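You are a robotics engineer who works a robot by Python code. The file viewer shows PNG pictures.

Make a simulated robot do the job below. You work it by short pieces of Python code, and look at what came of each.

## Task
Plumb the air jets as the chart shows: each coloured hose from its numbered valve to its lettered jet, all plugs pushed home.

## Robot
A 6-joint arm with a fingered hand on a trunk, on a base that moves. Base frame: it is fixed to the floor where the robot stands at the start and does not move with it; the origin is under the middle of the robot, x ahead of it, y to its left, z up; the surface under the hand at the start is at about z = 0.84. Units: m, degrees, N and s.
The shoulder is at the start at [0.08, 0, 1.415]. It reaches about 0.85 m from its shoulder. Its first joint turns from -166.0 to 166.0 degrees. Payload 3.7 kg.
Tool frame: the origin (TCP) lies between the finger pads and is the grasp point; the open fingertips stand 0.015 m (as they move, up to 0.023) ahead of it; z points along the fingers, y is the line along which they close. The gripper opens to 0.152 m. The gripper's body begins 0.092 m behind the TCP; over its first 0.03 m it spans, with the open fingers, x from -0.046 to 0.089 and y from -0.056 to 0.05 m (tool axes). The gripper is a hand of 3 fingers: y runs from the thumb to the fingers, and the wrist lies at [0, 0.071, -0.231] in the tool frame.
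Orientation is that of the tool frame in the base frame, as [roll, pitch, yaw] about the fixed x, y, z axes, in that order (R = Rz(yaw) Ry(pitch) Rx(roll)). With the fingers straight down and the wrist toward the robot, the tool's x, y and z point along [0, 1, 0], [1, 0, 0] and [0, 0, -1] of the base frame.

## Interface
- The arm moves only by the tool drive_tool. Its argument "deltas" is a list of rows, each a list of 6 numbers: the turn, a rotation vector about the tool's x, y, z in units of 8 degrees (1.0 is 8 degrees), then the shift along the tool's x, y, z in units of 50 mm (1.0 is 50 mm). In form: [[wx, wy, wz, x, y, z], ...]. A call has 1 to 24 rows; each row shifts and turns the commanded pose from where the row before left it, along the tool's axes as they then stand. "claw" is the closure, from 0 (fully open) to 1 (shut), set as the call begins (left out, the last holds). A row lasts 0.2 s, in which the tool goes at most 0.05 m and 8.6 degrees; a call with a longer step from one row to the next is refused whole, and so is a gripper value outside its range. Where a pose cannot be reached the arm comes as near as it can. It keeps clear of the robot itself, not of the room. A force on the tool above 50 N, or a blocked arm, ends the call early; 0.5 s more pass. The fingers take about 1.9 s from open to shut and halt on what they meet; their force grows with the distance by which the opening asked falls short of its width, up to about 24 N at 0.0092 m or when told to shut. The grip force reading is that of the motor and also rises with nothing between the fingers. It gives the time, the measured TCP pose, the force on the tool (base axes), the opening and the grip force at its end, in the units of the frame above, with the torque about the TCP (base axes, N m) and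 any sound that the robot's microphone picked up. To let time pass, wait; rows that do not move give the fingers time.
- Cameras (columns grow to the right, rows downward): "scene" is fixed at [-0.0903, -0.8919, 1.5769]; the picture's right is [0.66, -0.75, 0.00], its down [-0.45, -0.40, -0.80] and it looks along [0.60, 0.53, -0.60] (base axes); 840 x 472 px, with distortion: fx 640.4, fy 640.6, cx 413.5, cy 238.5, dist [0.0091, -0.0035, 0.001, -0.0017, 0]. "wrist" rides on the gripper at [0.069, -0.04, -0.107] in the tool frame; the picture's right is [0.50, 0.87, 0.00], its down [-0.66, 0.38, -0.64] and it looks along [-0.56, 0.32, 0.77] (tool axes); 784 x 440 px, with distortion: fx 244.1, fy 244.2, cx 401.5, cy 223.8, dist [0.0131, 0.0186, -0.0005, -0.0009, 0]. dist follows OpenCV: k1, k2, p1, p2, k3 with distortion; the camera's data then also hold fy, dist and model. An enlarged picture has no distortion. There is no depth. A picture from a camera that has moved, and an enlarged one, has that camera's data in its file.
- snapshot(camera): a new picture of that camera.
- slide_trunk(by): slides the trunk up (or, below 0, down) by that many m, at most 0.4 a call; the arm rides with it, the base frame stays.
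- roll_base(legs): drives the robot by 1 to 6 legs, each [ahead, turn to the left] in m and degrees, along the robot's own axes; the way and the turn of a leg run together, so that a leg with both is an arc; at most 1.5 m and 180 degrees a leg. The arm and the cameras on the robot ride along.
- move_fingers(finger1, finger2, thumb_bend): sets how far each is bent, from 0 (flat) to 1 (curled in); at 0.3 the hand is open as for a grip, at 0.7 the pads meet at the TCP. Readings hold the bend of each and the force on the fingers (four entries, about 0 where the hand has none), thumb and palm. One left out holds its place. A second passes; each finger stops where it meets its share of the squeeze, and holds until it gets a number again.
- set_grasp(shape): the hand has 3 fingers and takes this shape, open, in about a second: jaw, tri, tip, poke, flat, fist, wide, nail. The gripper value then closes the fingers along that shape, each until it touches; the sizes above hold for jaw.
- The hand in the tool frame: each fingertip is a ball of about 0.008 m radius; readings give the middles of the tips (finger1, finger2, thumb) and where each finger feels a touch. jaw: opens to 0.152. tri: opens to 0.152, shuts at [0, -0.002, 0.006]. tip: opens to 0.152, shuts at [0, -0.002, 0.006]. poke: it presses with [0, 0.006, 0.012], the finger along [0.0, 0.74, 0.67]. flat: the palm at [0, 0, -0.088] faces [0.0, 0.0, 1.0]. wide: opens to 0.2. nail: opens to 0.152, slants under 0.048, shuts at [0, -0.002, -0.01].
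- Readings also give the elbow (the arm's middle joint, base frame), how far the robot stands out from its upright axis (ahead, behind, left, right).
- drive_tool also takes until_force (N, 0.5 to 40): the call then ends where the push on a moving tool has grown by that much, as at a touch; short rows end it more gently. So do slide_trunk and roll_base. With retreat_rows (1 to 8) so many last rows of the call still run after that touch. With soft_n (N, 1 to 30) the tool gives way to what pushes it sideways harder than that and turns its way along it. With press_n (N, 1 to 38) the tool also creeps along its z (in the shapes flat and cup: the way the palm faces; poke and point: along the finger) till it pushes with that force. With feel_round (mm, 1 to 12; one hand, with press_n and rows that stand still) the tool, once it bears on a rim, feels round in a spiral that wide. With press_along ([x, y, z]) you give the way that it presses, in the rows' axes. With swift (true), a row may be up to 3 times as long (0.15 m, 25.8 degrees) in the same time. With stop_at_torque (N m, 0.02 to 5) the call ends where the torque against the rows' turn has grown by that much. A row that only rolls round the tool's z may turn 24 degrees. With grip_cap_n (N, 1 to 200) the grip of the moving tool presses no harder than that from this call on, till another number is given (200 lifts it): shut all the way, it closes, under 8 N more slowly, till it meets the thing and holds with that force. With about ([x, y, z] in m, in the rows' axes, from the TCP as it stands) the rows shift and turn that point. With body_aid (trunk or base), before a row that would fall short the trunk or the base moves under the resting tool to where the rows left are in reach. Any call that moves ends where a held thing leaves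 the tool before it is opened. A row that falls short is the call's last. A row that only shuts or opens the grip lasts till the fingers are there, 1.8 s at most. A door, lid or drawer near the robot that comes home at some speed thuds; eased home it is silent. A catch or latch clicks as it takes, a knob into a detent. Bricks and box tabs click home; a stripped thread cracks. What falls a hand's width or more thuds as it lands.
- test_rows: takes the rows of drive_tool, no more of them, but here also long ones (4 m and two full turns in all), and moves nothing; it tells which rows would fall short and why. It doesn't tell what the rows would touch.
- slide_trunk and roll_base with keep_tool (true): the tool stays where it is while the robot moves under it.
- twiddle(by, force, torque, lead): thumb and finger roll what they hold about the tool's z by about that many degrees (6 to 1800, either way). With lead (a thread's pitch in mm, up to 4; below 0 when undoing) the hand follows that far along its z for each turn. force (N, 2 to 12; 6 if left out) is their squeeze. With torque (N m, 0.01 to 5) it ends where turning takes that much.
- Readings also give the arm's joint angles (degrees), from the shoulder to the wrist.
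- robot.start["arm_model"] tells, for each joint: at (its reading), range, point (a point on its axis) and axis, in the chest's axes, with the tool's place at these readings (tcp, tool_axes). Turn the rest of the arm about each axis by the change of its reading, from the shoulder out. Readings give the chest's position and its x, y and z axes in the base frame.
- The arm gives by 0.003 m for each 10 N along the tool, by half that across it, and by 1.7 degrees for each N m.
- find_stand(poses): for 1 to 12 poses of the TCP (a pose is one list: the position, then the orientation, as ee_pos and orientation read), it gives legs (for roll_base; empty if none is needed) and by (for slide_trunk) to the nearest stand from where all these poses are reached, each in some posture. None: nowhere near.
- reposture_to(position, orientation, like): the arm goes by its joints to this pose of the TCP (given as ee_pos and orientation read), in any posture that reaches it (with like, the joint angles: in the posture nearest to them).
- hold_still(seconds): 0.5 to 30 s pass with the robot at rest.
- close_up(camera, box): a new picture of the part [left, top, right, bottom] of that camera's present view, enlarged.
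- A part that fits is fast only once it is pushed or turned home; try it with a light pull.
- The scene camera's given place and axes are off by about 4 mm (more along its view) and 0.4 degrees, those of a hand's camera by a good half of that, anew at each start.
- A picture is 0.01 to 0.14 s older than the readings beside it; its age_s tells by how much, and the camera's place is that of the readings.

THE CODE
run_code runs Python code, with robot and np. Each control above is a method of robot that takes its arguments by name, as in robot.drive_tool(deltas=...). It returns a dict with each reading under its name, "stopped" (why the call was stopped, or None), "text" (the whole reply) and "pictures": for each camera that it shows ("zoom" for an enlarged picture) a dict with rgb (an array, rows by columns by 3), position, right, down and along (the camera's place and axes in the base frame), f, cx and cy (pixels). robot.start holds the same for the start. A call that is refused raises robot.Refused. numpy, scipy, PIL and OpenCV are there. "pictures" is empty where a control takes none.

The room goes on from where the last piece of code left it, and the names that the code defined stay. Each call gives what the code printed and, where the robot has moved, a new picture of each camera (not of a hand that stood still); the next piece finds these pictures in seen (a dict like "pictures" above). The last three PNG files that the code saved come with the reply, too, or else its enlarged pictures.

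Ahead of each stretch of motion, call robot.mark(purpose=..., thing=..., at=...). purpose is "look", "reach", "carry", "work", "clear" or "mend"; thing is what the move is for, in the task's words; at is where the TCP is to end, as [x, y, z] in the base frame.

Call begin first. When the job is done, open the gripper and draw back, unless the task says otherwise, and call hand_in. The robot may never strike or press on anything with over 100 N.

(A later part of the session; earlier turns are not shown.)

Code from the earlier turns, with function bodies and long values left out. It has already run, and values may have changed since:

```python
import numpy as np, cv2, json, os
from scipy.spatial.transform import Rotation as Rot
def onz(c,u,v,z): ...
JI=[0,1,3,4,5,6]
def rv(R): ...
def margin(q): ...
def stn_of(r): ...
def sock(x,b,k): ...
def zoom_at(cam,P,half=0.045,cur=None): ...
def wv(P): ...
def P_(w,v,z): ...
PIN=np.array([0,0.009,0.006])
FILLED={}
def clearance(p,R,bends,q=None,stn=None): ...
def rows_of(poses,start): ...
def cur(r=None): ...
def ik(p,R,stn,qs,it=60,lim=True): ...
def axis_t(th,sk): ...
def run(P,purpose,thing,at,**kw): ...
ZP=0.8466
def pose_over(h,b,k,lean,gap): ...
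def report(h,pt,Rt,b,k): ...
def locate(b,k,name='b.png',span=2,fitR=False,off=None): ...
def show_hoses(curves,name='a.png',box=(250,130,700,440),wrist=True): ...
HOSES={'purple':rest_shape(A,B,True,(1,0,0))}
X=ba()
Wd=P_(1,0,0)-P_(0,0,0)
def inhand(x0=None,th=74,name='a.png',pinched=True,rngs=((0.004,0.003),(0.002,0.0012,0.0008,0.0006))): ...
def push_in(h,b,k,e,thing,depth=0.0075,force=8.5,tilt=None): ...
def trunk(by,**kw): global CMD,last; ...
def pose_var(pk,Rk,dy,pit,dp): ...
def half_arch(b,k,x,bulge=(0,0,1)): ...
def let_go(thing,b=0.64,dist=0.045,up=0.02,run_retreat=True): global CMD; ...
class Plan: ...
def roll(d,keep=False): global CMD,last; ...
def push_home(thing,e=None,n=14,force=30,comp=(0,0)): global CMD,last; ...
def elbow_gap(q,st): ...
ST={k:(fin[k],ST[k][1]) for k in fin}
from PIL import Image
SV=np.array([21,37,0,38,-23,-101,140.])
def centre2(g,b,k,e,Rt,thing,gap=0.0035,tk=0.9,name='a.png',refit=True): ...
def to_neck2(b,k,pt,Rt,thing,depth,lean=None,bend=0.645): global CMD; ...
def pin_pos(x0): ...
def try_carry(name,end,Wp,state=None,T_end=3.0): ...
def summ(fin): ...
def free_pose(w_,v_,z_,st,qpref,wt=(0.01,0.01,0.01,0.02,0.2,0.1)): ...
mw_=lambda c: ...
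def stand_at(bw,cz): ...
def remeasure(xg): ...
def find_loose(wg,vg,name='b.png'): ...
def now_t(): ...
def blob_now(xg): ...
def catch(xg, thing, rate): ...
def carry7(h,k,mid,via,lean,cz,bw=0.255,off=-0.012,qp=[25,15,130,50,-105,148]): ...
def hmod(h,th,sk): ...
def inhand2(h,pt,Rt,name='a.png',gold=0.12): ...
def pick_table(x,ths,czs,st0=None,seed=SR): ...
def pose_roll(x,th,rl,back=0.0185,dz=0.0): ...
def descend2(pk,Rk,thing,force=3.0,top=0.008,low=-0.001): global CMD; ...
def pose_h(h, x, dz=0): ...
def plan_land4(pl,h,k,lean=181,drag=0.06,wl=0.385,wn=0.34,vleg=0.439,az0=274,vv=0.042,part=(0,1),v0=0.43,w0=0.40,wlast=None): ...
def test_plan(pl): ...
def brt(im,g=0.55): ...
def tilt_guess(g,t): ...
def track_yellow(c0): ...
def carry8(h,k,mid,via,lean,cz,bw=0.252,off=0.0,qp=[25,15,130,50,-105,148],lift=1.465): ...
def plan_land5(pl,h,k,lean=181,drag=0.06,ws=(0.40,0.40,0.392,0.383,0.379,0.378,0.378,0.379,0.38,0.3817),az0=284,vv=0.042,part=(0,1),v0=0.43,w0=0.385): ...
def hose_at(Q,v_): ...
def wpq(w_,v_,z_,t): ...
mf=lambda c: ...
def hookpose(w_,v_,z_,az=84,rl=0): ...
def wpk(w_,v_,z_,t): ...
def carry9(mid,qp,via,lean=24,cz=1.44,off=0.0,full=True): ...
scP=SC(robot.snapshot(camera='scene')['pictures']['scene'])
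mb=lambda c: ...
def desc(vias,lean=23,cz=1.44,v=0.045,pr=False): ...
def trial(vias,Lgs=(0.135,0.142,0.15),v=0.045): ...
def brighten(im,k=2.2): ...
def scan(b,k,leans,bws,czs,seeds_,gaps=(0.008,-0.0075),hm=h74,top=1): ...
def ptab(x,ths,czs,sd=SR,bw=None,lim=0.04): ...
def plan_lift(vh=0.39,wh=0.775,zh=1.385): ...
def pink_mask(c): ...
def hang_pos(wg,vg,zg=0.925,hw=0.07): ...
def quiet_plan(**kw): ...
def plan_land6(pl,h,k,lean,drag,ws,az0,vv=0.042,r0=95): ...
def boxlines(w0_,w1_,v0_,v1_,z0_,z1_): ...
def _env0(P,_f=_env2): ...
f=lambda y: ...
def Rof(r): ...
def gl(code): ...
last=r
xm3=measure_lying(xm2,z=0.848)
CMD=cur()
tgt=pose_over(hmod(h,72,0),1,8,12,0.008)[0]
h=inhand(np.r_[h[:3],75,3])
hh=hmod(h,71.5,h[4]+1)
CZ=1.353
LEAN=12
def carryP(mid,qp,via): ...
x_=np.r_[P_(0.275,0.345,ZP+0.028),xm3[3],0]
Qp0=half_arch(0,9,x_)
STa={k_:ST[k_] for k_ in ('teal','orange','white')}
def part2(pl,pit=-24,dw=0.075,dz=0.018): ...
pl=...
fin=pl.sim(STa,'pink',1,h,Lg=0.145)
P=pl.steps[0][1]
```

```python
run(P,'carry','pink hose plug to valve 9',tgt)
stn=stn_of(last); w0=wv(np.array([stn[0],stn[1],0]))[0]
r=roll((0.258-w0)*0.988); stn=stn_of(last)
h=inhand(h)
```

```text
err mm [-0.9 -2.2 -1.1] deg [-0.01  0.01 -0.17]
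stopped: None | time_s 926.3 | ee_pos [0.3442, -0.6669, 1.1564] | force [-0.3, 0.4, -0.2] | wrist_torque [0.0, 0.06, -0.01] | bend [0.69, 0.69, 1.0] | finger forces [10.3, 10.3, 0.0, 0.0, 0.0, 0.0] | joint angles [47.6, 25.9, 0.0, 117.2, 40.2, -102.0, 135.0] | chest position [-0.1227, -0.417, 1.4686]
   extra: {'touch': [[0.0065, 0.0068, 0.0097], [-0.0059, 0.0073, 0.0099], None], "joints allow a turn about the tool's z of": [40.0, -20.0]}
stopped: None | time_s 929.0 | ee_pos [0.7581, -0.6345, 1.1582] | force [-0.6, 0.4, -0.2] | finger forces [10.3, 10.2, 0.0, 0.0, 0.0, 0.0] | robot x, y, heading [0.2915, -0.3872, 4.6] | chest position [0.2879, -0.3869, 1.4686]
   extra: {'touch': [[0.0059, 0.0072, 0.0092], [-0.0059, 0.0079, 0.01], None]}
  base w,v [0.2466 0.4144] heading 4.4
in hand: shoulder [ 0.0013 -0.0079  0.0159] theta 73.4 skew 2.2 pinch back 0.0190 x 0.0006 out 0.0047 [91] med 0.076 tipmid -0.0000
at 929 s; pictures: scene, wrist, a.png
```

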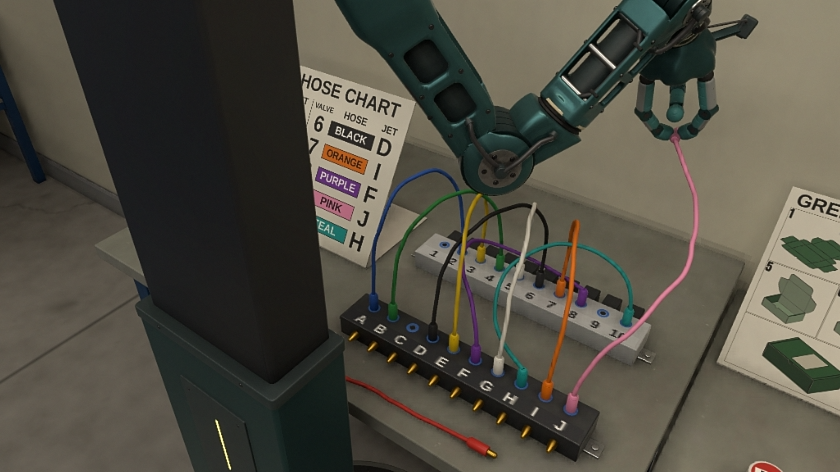

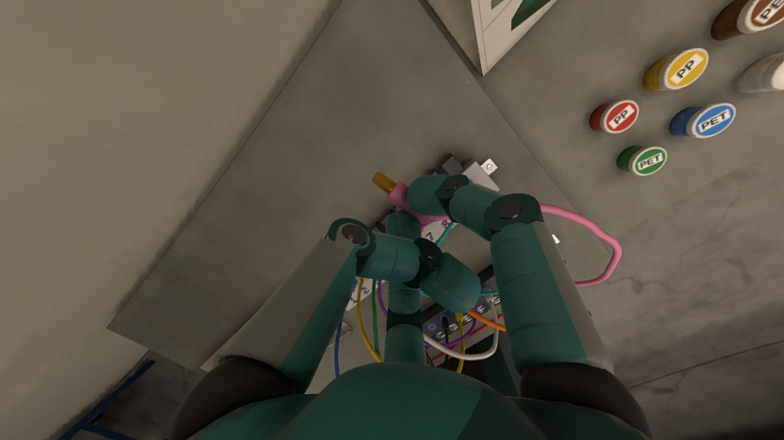

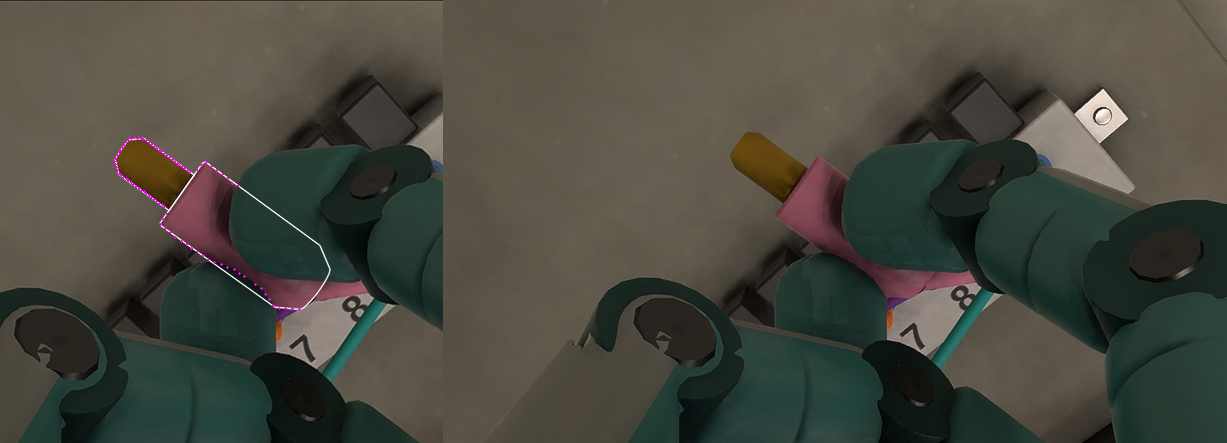

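```python
hh=hmod(h,71.5,h[4]+1.5)
for bw in (None,0.259):
  for lean in (10,13,16):
    for cz in (1.325,1.335,1.345,1.355,1.365):
        st_=(stn[0],stn[1],stn[2],cz) if bw is None else stand_at(bw,cz); o=[]; q=np.array(SV,float)
        for gap in (0.016,0.008,-0.007):
            ph,Rh_=pose_over(hh,1,8,lean,gap); q,e_=ik(ph,Rh_,st_,q,it=30,lim=False); o.append((round(margin(q)),int(q[3])) if e_<1e-3 else None)
        if None in o or o[-1][1]<27 or o[0][0]<2: continue
        cl=clearance(ph,Rh_,[.69,.69,1],q,st_); print(bw,lean,cz,o,{k:round(float(v[0]),3) for k,v in cl.items() if v[0]<0.018 and k not in('valves','h_purple','h_teal')})
```

```text
None 10 1.325 [(2, 42), (4, 39), (9, 32)] {'coils': 0.004, 'plug10': 0.012, 'plug8': 0.002, 'h_black': 0.017, 'h_white': 0.014}
None 13 1.335 [(3, 43), (5, 40), (10, 34)] {'coils': 0.004, 'plug10': 0.014, 'plug8': 0.0, 'h_white': 0.017, 'h_yellow': 0.017}
None 13 1.345 [(6, 40), (8, 36), (14, 27)] {'coils': 0.004, 'plug10': 0.014, 'plug8': 0.0}
None 16 1.345 [(4, 44), (6, 41), (11, 35)] {'coils': 0.003, 'plug10': 0.015, 'plug8': -0.001, 'h_yellow': 0.013}
None 16 1.355 [(7, 41), (9, 37), (15, 28)] {'coils': 0.003, 'plug10': 0.015, 'plug8': -0.001}
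0.259 10 1.345 [(4, 43), (6, 39), (11, 32)] {'coils': 0.004, 'plug10': 0.012, 'plug8': 0.002}
0.259 13 1.345 [(2, 47), (5, 44), (9, 38)] {'coils': 0.004, 'plug10': 0.014, 'plug8': 0.0, 'h_black': 0.018, 'h_white': 0.015, 'h_green': 0.016, 'h_yellow': 0.012}
0.259 13 1.355 [(5, 43), (7, 40), (13, 33)] {'coils': 0.004, 'plug10': 0.014, 'plug8': 0.0}
0.259 16 1.355 [(4, 48), (6, 45), (10, 39)] {'coils': 0.003, 'plug10': 0.015, 'plug8': -0.001, 'h_green': 0.014, 'h_yellow': 0.009}
0.259 16 1.365 [(7, 44), (9, 41), (14, 33)] {'coils': 0.003, 'plug10': 0.015, 'plug8': -0.001}
at 929 s; pictures: none, as the robot has not moved
```

```python
CZ=1.337; LEAN=13
pl=part2(Plan([.69,.69,1])); print(pl.ok,[type(s[1]) for s in pl.steps])
P=pl.steps[0][1]; print(robot.test_rows(deltas=rows_of(P,CMD))['text'][:100])
Jp=P_(0.3817,0.7346,0.908)
print([round(float(np.linalg.norm(p_+R_@(h[:3]-axis_t(h[3],h[4])*0.03)-Jp)),3) for p_,R_ in P])
print([np.round(wv(p_+R_@PIN),3).tolist() for p_,R_ in P[::2]+P[-1:]])
```

```text
rows 10 ikerr 0.0000 margin 5 (6, [32, 41, 75, 7, -110, 134]) max dq 8 end [28, 46, 55, -3, -109, 136] {}
ride {'h_black': (0.02, 'upper'), 'h_white': (0.018, 'upper'), 'h_yellow': (0.025, 'upper')} 
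rows 6 ikerr 0.0000 margin 6 (5, [26, 44, 40, -19, -109, 135]) max dq 4 end [26, 44, 40, -19, -109, 135] {'coils': (0.0167, 'f3.0', 5), 'plug10': (0.0177, 'f1.tip', 5), 'plug8': (0.0104, 'f2.tip', 5), 'h_teal': (0.0142, 'f1.1', 5), 'h_purple': (0.0109, 'f2.tip', 5), 'h_black': (0.0148, 'upper', 5), 'h_white': (0.0126, 'upper', 5), 'h_green': (0.0143, 'upper', 5), 'h_yellow': (0.0094, 'upper', 5)}
True [<class 'list'>, <class 'float'>, <class 'list'>]
every row is in reach
fingertips at the last pose, as now bent (base frame): [[0.736, -0.633, 1.065]
[0.372, 0.366, 0.36, 0.354, 0.348, 0.342, 0.336, 0.329, 0.323, 0.32]
[[0.683, 0.713, 1.143], [0.684, 0.715, 1.12], [0.682, 0.713, 1.098], [0.676, 0.708, 1.081], [0.664, 0.699, 1.07], [0.66, 0.696, 1.067]]
at 930 s; pictures: scene, wrist
```

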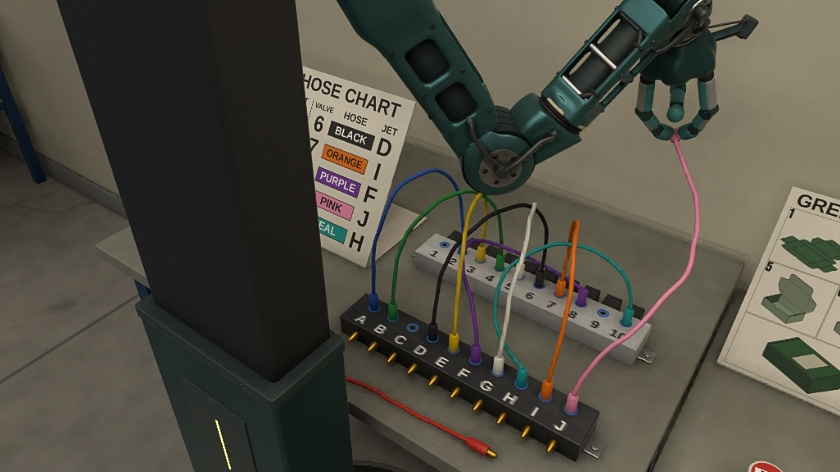

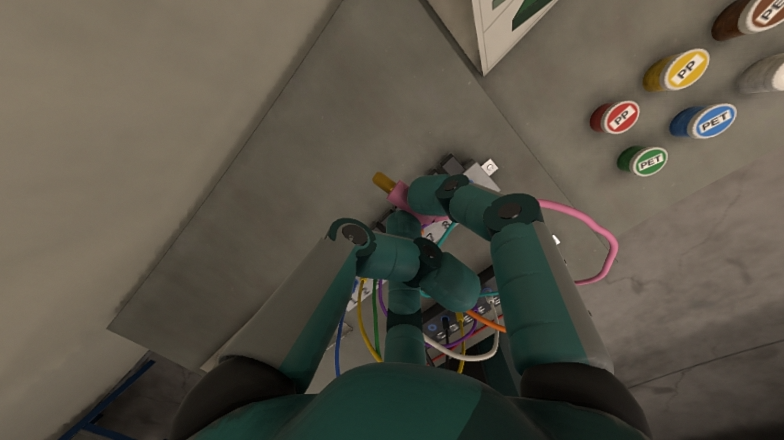

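```python
tgt=pose_over(hh,1,8,LEAN,0.008)[0]
run(P,'carry','pink hose plug to valve 9',tgt)
stn=stn_of(last); trunk(CZ-stn[3]); stn=stn_of(last)
p,R=cur(); print(wv(p+R@PIN)); pt,Rt=locate(1,8,span=0)
h=inhand(h)
```

```text
err mm [ 1.9  0.8 -2.1] deg [-0.11  0.17 -0.13]
stopped: None | time_s 932.0 | ee_pos [0.7401, -0.6202, 1.0626] | force [0.3, -0.2, 0.2] | wrist_torque [-0.02, 0.03, 0.03] | bend [0.69, 0.69, 1.0] | finger forces [10.5, 10.6, 0.0, 0.0, 0.0, 0.0] | joint angles [27.6, 45.8, 0.0, 54.6, -2.8, -108.6, 135.8] | chest position [0.2909, -0.3863, 1.4685]
   extra: {'touch': [[0.0063, 0.0075, 0.0089], [-0.0061, 0.0081, 0.01], None], "joints allow a turn about the tool's z of": [50.0, -30.0]}
stopped: None | time_s 934.2 | ee_pos [0.7391, -0.6192, 0.9327] | force [-0.1, 0.3, 0.4] | joint angles [27.6, 45.9, 0.0, 54.6, -2.7, -108.5, 135.8] | chest position [0.2905, -0.3854, 1.3391]
   extra: {'touch': [[0.0062, 0.007, 0.0094], [-0.0056, 0.0082, 0.0099], None]}
[0.6615 0.6946 0.9353]
locate: n [40] med px 0.06 tool - reading mm (w,v,z) [ 0.7 -0.9 -0. ] deg [ 0.09  0.08 -0.12] dR -0.00001
in hand: shoulder [ 0.0013 -0.008   0.0159] theta 73.0 skew 2.2 pinch back 0.0192 x 0.0006 out 0.0045 [87] med 0.079 tipmid -0.0000
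at 934 s; pictures: scene, wrist, b.png, a.png
```

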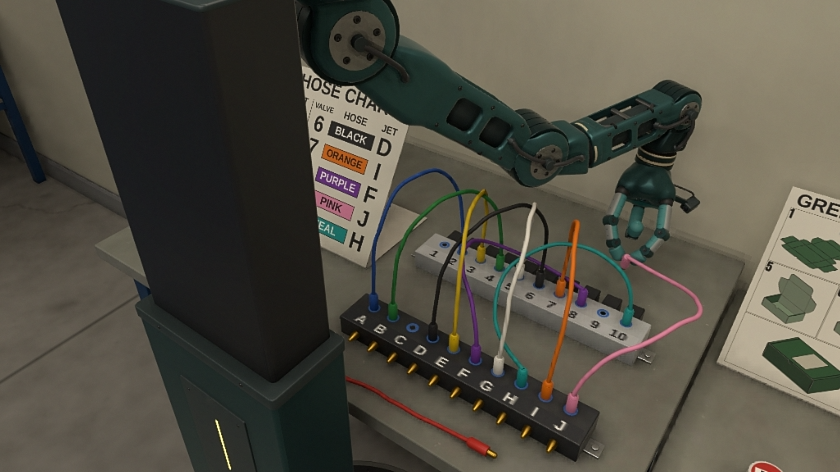

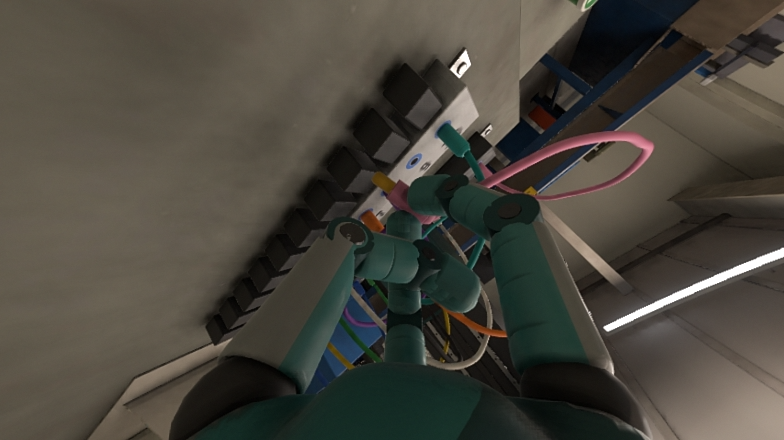

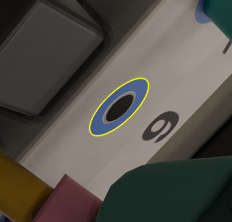

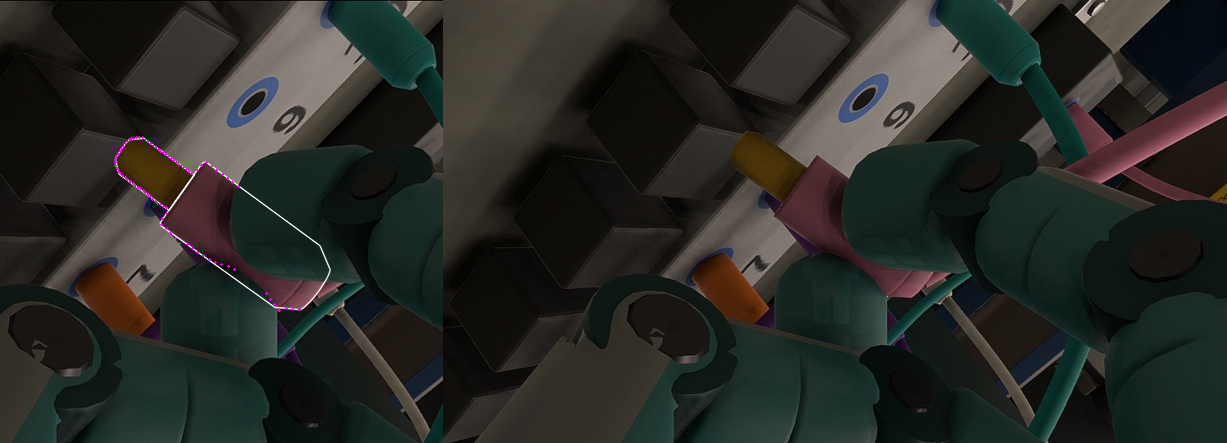

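```python
ph,Rh_=pose_over(hh,1,8,LEAN,0.008); M=pose_var(ph,Rh_,0,-24*0.36,Wd*0.075*0.36+np.array([0,0,0.003]))
pl=Plan([.69,.69,1]); pl.arm([M,(ph,Rh_,0.5)],v=0.03,w=7); assert pl.ok
r=run(pl.steps[0][1],'carry','pink hose plug to valve 9',ph,until_force=5)
pt,Rt=locate(1,8,span=0); g=inhand(h,name='c.png'); g2=inhand2(g,pt,Rt,gold=0.3)
e=report(g,pt,Rt,1,8); e2=report(g2,pt,Rt,1,8)
```

```text
rows 6 ikerr 0.0000 margin 6 (1, [27, 44, 50, -9, -109, 135]) max dq 4 end [26, 43, 41, -19, -109, 135] {'coils': (0.0167, 'f3.0', 5), 'plug10': (0.0177, 'f1.tip', 5), 'plug8': (0.0104, 'f2.tip', 5), 'h_teal': (0.0142, 'f1.1', 5), 'h_purple': (0.0109, 'f2.tip', 5), 'h_black': (0.0155, 'upper', 5), 'h_white': (0.0133, 'upper', 5), 'h_green': (0.0139, 'upper', 5), 'h_yellow': (0.0091, 'upper', 5)}
  err mm [ 1.3 -0.7 -0.7] deg [-0.11  0.17 -0.13]
stopped: None | time_s 938.0 | ee_pos [0.6629, -0.6298, 0.9104] | force [-0.1, -0.7, -0.8] | wrist_torque [-0.02, -0.02, 0.0] | bend [0.69, 0.69, 1.0] | finger forces [10.7, 10.9, 0.0, 0.0, 0.1, 0.1] | joint angles [26.1, 43.8, 0.0, 39.3, -19.0, -108.9, 135.1] | chest position [0.2907, -0.3856, 1.3391]
   extra: {'touch': [[0.0065, 0.0078, 0.0095], [-0.0061, 0.0083, 0.0095], None], "joints allow a turn about the tool's z of": [50.0, -10.0]}
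locate: n [40] med px 0.07 tool - reading mm (w,v,z) [-0.7 -1.1  1.1] deg [ 0.05 -0.08 -0.15] dR -0.00000
in hand: shoulder [ 0.0016 -0.0082  0.0158] theta 74.9 skew 2.9 pinch back 0.0192 x 0.0006 out 0.0050 [92] med 0.092 tipmid -0.0000
two views: shoulder [ 0.0012 -0.0081  0.0165] theta 73.8 skew 2.8 x 0.0003 [90, 66] med 0.083
pin tip - socket (w,v,z) mm [ 2.  -1.2  8.2] tilt (w,v) deg [ 3.  -1.6]
pin tip - socket (w,v,z) mm [ 0.9 -1.4  8.1] tilt (w,v) deg [ 1.9 -1.4]
at 938 s; pictures: scene, wrist, b.png, c.png, a.png
```

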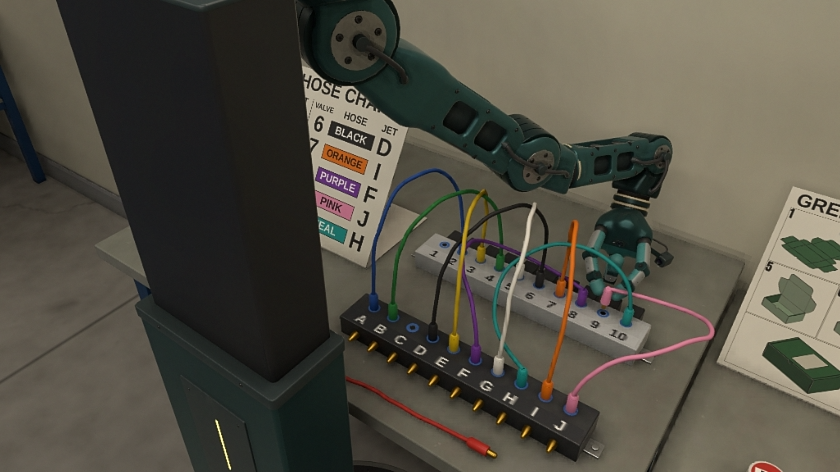

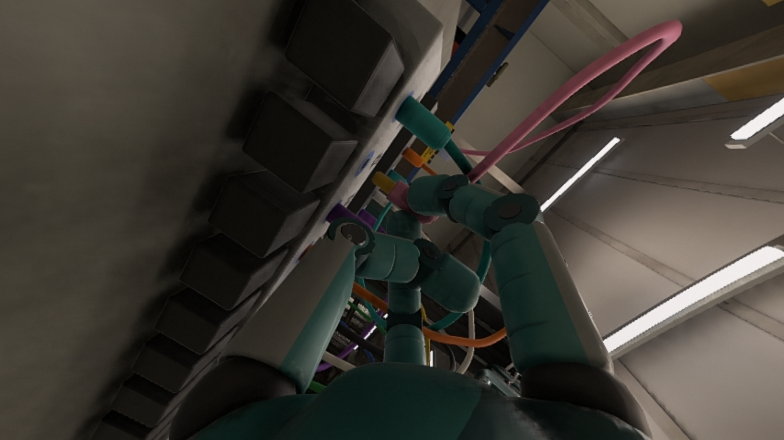

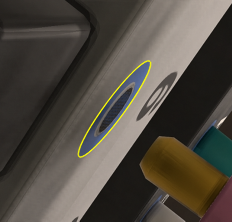

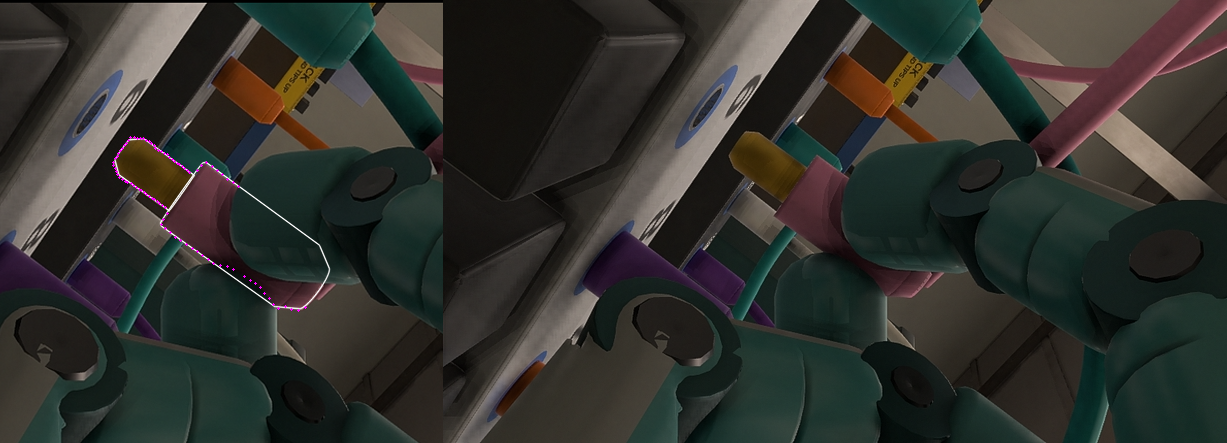

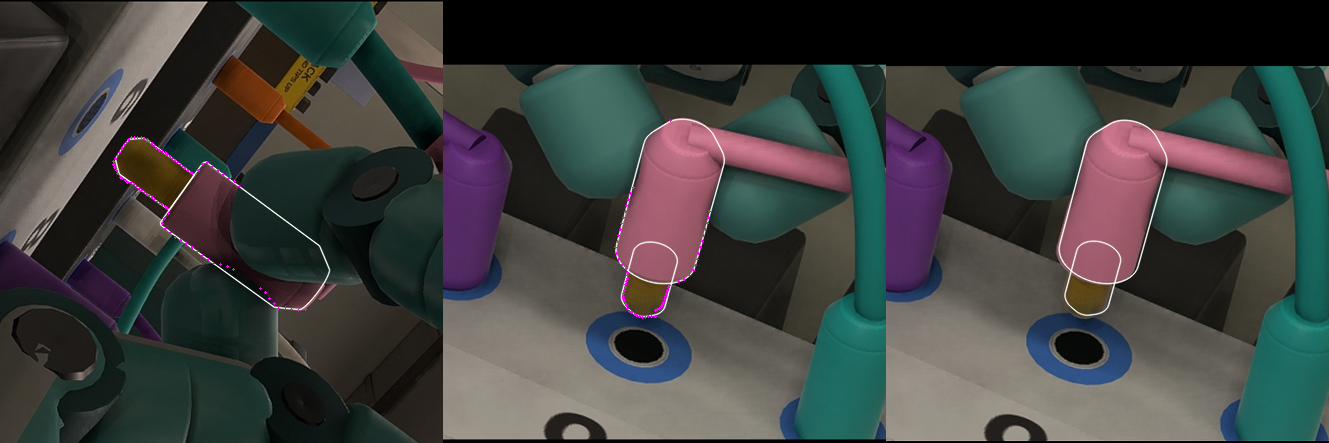

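```python
e,pt,Rt,g=centre2(g2,1,8,e2,Rt,'pink hose plug to valve 9',gap=0.003,tk=0,refit=False)
g=inhand2(g,pt,Rt,gold=0.3); e=report(g,pt,Rt,1,8)
p0,R0=cur(); OFF=(pt-p0,Rt@R0.T)
if np.hypot(e[0],e[1])<0.002:
    r=push_in(g,1,8,e,'pink hose plug into valve 9',depth=0.0088,force=7)
    p0,R0=cur(); pt=p0+OFF[0]; Rt=OFF[1]@R0; e=report(g,pt,Rt,1,8)
    z=zoom_at('wrist',sock(X,1,8)+[0,0,0.012],0.035); z2=zoom_at('scene',sock(X,1,8)+[0,0,0.015],0.035)
    Image.fromarray(np.hstack([cv2.resize(brighten(z['rgb']),(700,400)),cv2.resize(z2['rgb'],(700,400))])).save('c.png')
```

```text
err mm [-0.2 -0.9  0.7] deg [-0.11  0.17 -0.13]
stopped: None | time_s 938.9 | ee_pos [0.6606, -0.6315, 0.9066] | force [0.6, -0.4, -0.4] | wrist_torque [-0.01, 0.01, 0.0] | bend [0.69, 0.69, 1.0] | finger forces [10.7, 11.0, 0.0, 0.1, 0.0, 0.1] | joint angles [26.4, 43.8, 0.0, 38.3, -19.0, -107.9, 135.2] | chest position [0.2908, -0.3855, 1.3391]
   extra: {'touch': [[0.0063, 0.0072, 0.0091], [-0.0061, 0.0078, 0.0099], None], "joints allow a turn about the tool's z of": [50.0, -10.0]}
locate: n [39] med px 0.09 tool - reading mm (w,v,z) [-0.2 -1.1  0.9] deg [ 0.05 -0.04 -0.03] dR -0.00001
pin tip - socket (w,v,z) mm [-1.1  0.1  4.1] tilt (w,v) deg [ 1.8 -1.4]
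two views: shoulder [ 0.0013 -0.008   0.0164] theta 73.0 skew 2.4 x 0.0005 [89, 67] med 0.097
pin tip - socket (w,v,z) mm [-1.3  0.1  4.2] tilt (w,v) deg [ 1.  -1.6]
  err mm [ 1.7 -0.4  1.5] deg [-0.17  0.04 -0.14]
stopped: None | time_s 941.1 | ee_pos [0.6638, -0.6307, 0.8945] | force [-0.4, -1.1, 4.6] | wrist_torque [-0.03, 0.08, 0.0] | bend [0.69, 0.69, 1.0] | finger forces [10.4, 9.8, 0.0, 0.0, 0.1, 0.0] | joint angles [26.1, 46.6, 0.0, 29.7, -18.5, -102.4, 137.5] | chest position [0.2903, -0.3852, 1.3391]
   extra: {'touch': [[0.0063, 0.0067, 0.0088], [-0.0063, 0.0081, 0.0097], None], "joints allow a turn about the tool's z of": [40.0, 0.0]}
  went down mm 12.1 => depth about 7.9
pin tip - socket (w,v,z) mm [ 2.1 -0.3 -8. ] tilt (w,v) deg [ 1.2 -1.6]
at 941 s; pictures: scene, wrist, b.png, a.png, c.png
```

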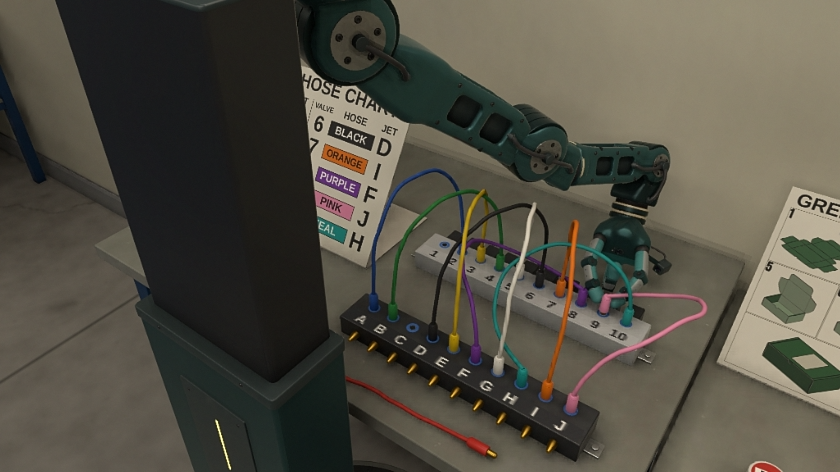

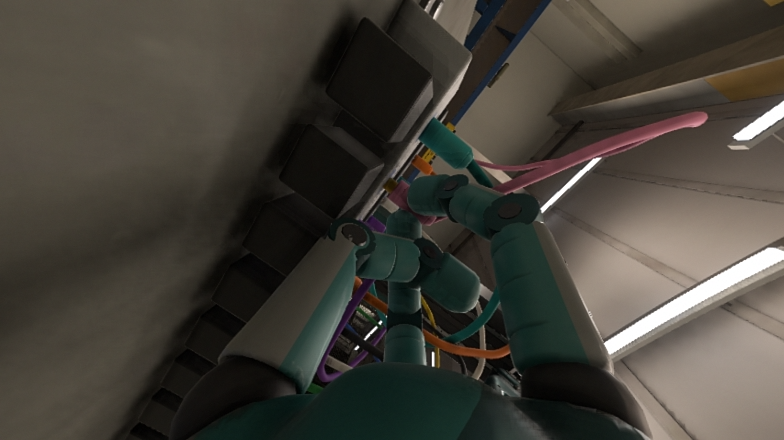

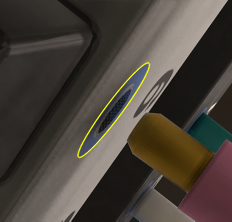

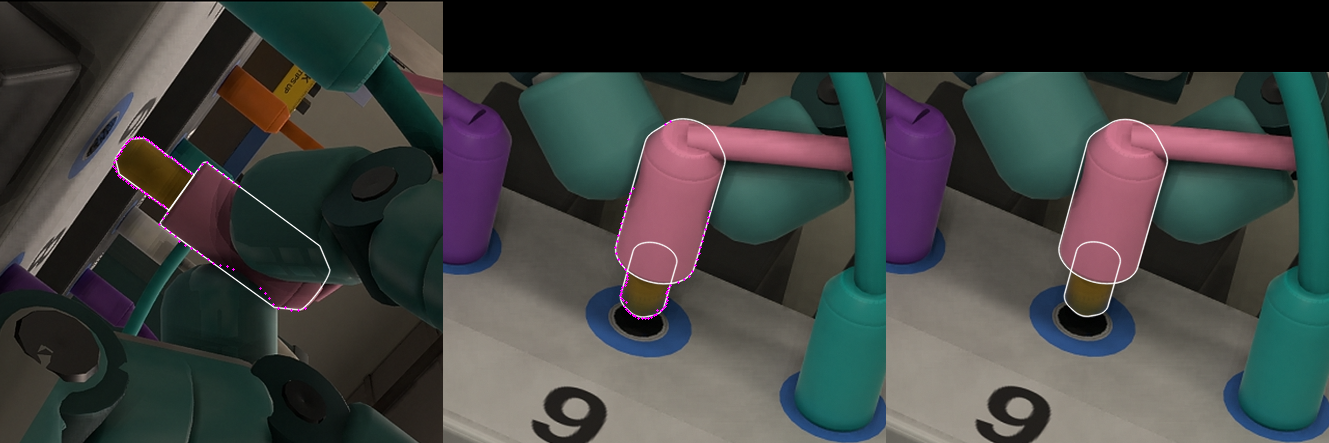

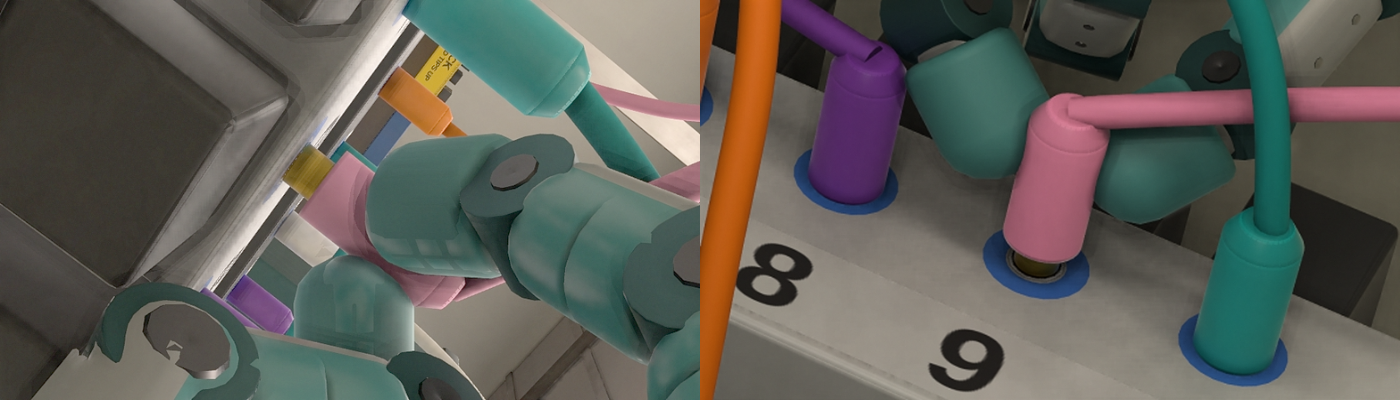

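```python
e=to_neck2(1,8,pt,Rt,'pink hose plug in valve 9',0.0065,lean=13,bend=0.655)
z=zoom_at('wrist',sock(X,1,8)+[0,0,0.025],0.035); z2=zoom_at('scene',sock(X,1,8)+[0,0,0.025],0.035)
Image.fromarray(np.hstack([cv2.resize(brighten(z['rgb']),(700,400)),cv2.resize(z2['rgb'],(700,400))])).save('a.png')
p,R=CMD; print(robot.test_rows(deltas=rows_of([(p+[0,0,-0.002*(i+0.5)],R) for i in range(14)],CMD))['text'][:200])
```

```text
err mm [ 1.7 -0.8 -0.3] deg [-0.11  0.17 -0.03]
stopped: None | time_s 941.6 | ee_pos [0.6638, -0.6311, 0.8946] | force [1.1, 1.0, 0.5] | wrist_torque [-0.01, 0.01, -0.01] | bend [0.69, 0.69, 1.0] | finger forces [10.8, 10.6, 0.0, 0.0, 0.1, 0.1] | joint angles [26.2, 46.3, 0.0, 30.6, -18.5, -102.9, 137.2] | chest position [0.291, -0.3854, 1.339]
   extra: {'touch': [[0.0058, 0.0066, 0.0101], [-0.0058, 0.008, 0.0089], None], "joints allow a turn about the tool's z of": [40.0, -10.0]}
stopped: None | time_s 942.9 | ee_pos [0.6633, -0.6309, 0.8942] | force [0.5, 0.1, 0.5] | bend [0.65, 0.66, 1.0] | finger forces [0.0, 0.1, 0.0, 0.1, 0.1, 0.0]
   extra: {'mean force': [0.22, 0.32, 0.36]}
  shift (w,v,z) mm [-8.6  1.4 20.8] turn 4.6
  err mm [ 0.4  1.3 -0.6] deg [0.3  0.15 0.17]
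stopped: None | time_s 944.0 | ee_pos [0.6552, -0.6323, 0.9141] | force [0.8, -0.6, 0.2] | wrist_torque [0.01, 0.02, 0.0] | bend [0.65, 0.65, 1.0] | finger forces [0.0, 0.0, 0.1, 0.0, 0.0, 0.0] | joint angles [25.9, 42.2, 0.0, 41.3, -22.6, -109.5, 136.6] | chest position [0.2905, -0.3854, 1.3391]
   extra: {"joints allow a turn about the tool's z of": [50.0, -20.0]}
locate: n [30] med px 0.11 tool - reading mm (w,v,z) [-1.4 -1.1  1.1] deg [-0.02  0.1   0.05] dR -0.00000
NECK - socket mm [-0.6 -1.2 41.9]
every row is in reach
fingertips at the last pose, as now bent (base frame): [[0.652, -0.651, 0.895], [0.642, -0.622, 0.895], [0.683, -0.624, 0.928]]
at 944 s; pictures: scene, wrist, b.png, a.png
```

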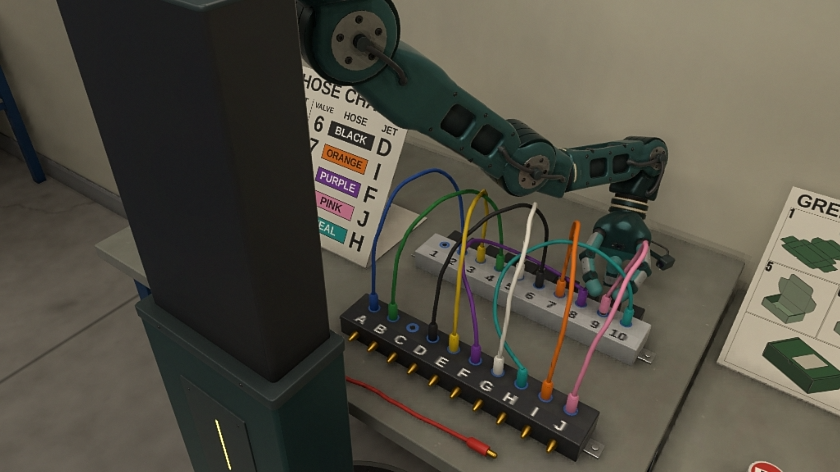

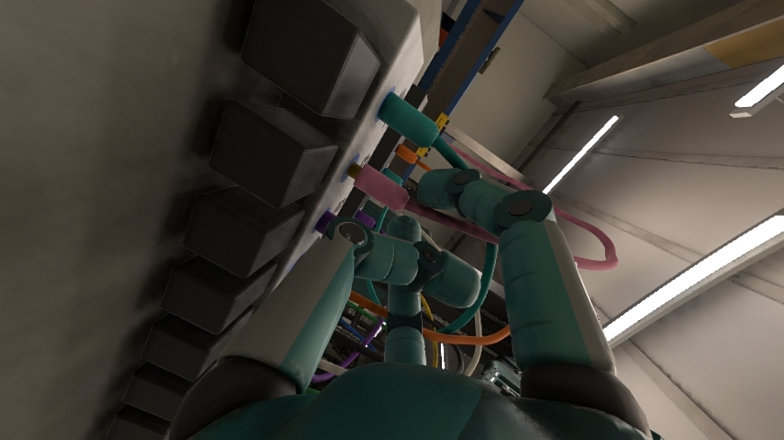

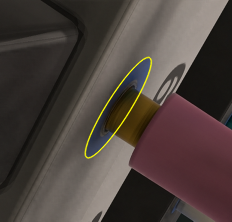

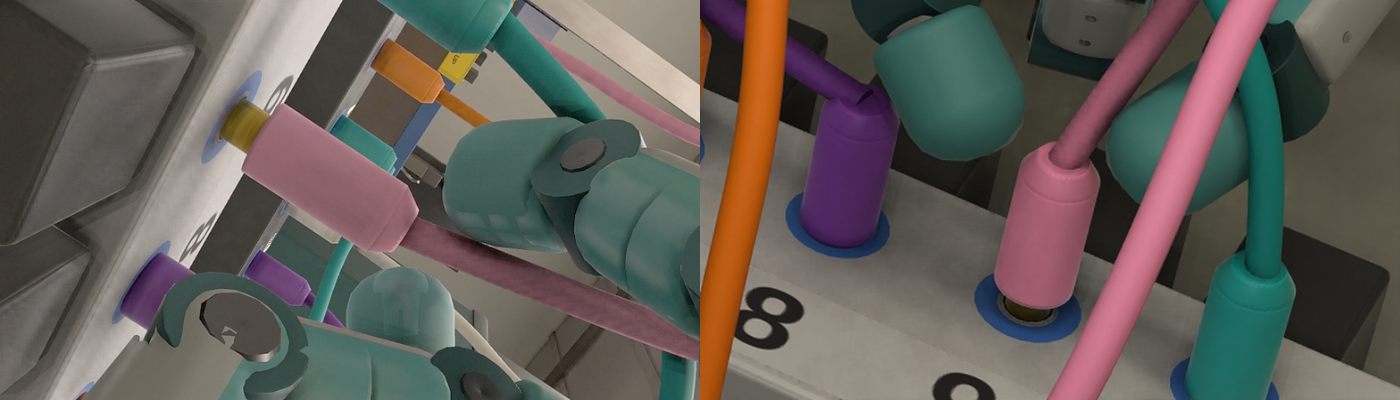

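```python
r=push_home('pink hose plug in valve 9',e*np.array([0,0.5,1]),n=12,force=33)
print(wv(np.array(r['ee_pos'])))
snapped='snap' in r['text']
if snapped:
    let_go('pink hose plug in valve 9',b=0.655,run_retreat=False); FILLED[(1,8)]='pink'
z=zoom_at('wrist',sock(X,1,8)+[0,0,0.02],0.035); z2=zoom_at('scene',sock(X,1,8)+[0,0,0.02],0.035)
Image.fromarray(np.hstack([cv2.resize(brighten(z['rgb']),(700,400)),cv2.resize(z2['rgb'],(700,400))])).save('a.png')
```

```text
stopped: None | time_s 945.3 | ee_pos [0.6552, -0.6325, 0.9143] | force [-0.9, -0.7, 1.4] | bend [0.7, 0.7, 1.0] | finger forces [0.3, 0.6, 0.0, 0.0, 0.0, 0.0]
   extra: {'mean force': [-0.27, -0.25, 1.03], 'touch': [[0.0054, -0.0011, 0.0052], [-0.004, -0.0002, 0.0047], None]}
  err mm [-0.  -0.  10.6] deg [-0.3   0.68  0.17]
stopped: None | time_s 948.2 | ee_pos [0.6549, -0.6342, 0.9023] | force [-2.1, 0.1, 30.0] | wrist_torque [-0.04, 0.1, -0.03] | bend [0.69, 0.7, 1.0] | finger forces [11.7, 13.5, 0.1, 0.0, 0.0, 0.0] | joint angles [26.0, 45.9, 0.0, 30.2, -22.5, -103.0, 139.5] | chest position [0.2862, -0.3833, 1.3387]
   extra: {'touch': [[0.0061, 0.0028, 0.0049], [-0.005, 0.0033, 0.004], None], "joints allow a turn about the tool's z of": [40.0, -10.0], 'heard': 'snap'}
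SOUND: ['heard: snap']
[0.5863 0.6981 0.9023]
  err mm [ 0.3 -0.6  0.1] deg [0.3  0.15 0.17]
stopped: None | time_s 949.1 | ee_pos [0.6552, -0.6348, 0.9058] | force [-1.3, -0.6, -0.1] | wrist_torque [0.0, 0.01, 0.01] | bend [0.7, 0.7, 1.0] | finger forces [6.2, 6.0, 0.0, 0.0, 0.1, 0.0] | joint angles [26.0, 43.2, 0.0, 37.5, -22.3, -106.8, 137.6] | chest position [0.2907, -0.3855, 1.3375]
   extra: {'touch': [[0.0048, 0.0012, 0.0041], [-0.0041, 0.0014, 0.0039], None], "joints allow a turn about the tool's z of": [40.0, -10.0]}
stopped: None | time_s 950.1 | ee_pos [0.6554, -0.6333, 0.9052] | force [0.6, 0.6, -0.2] | bend [0.65, 0.65, 1.0] | finger forces [0.0, 0.0, 0.0, 0.1, 0.0, 0.0]
   extra: {'mean force': [-0.63, -0.19, 0.22]}
at 950 s; pictures: scene, wrist, a.png
```

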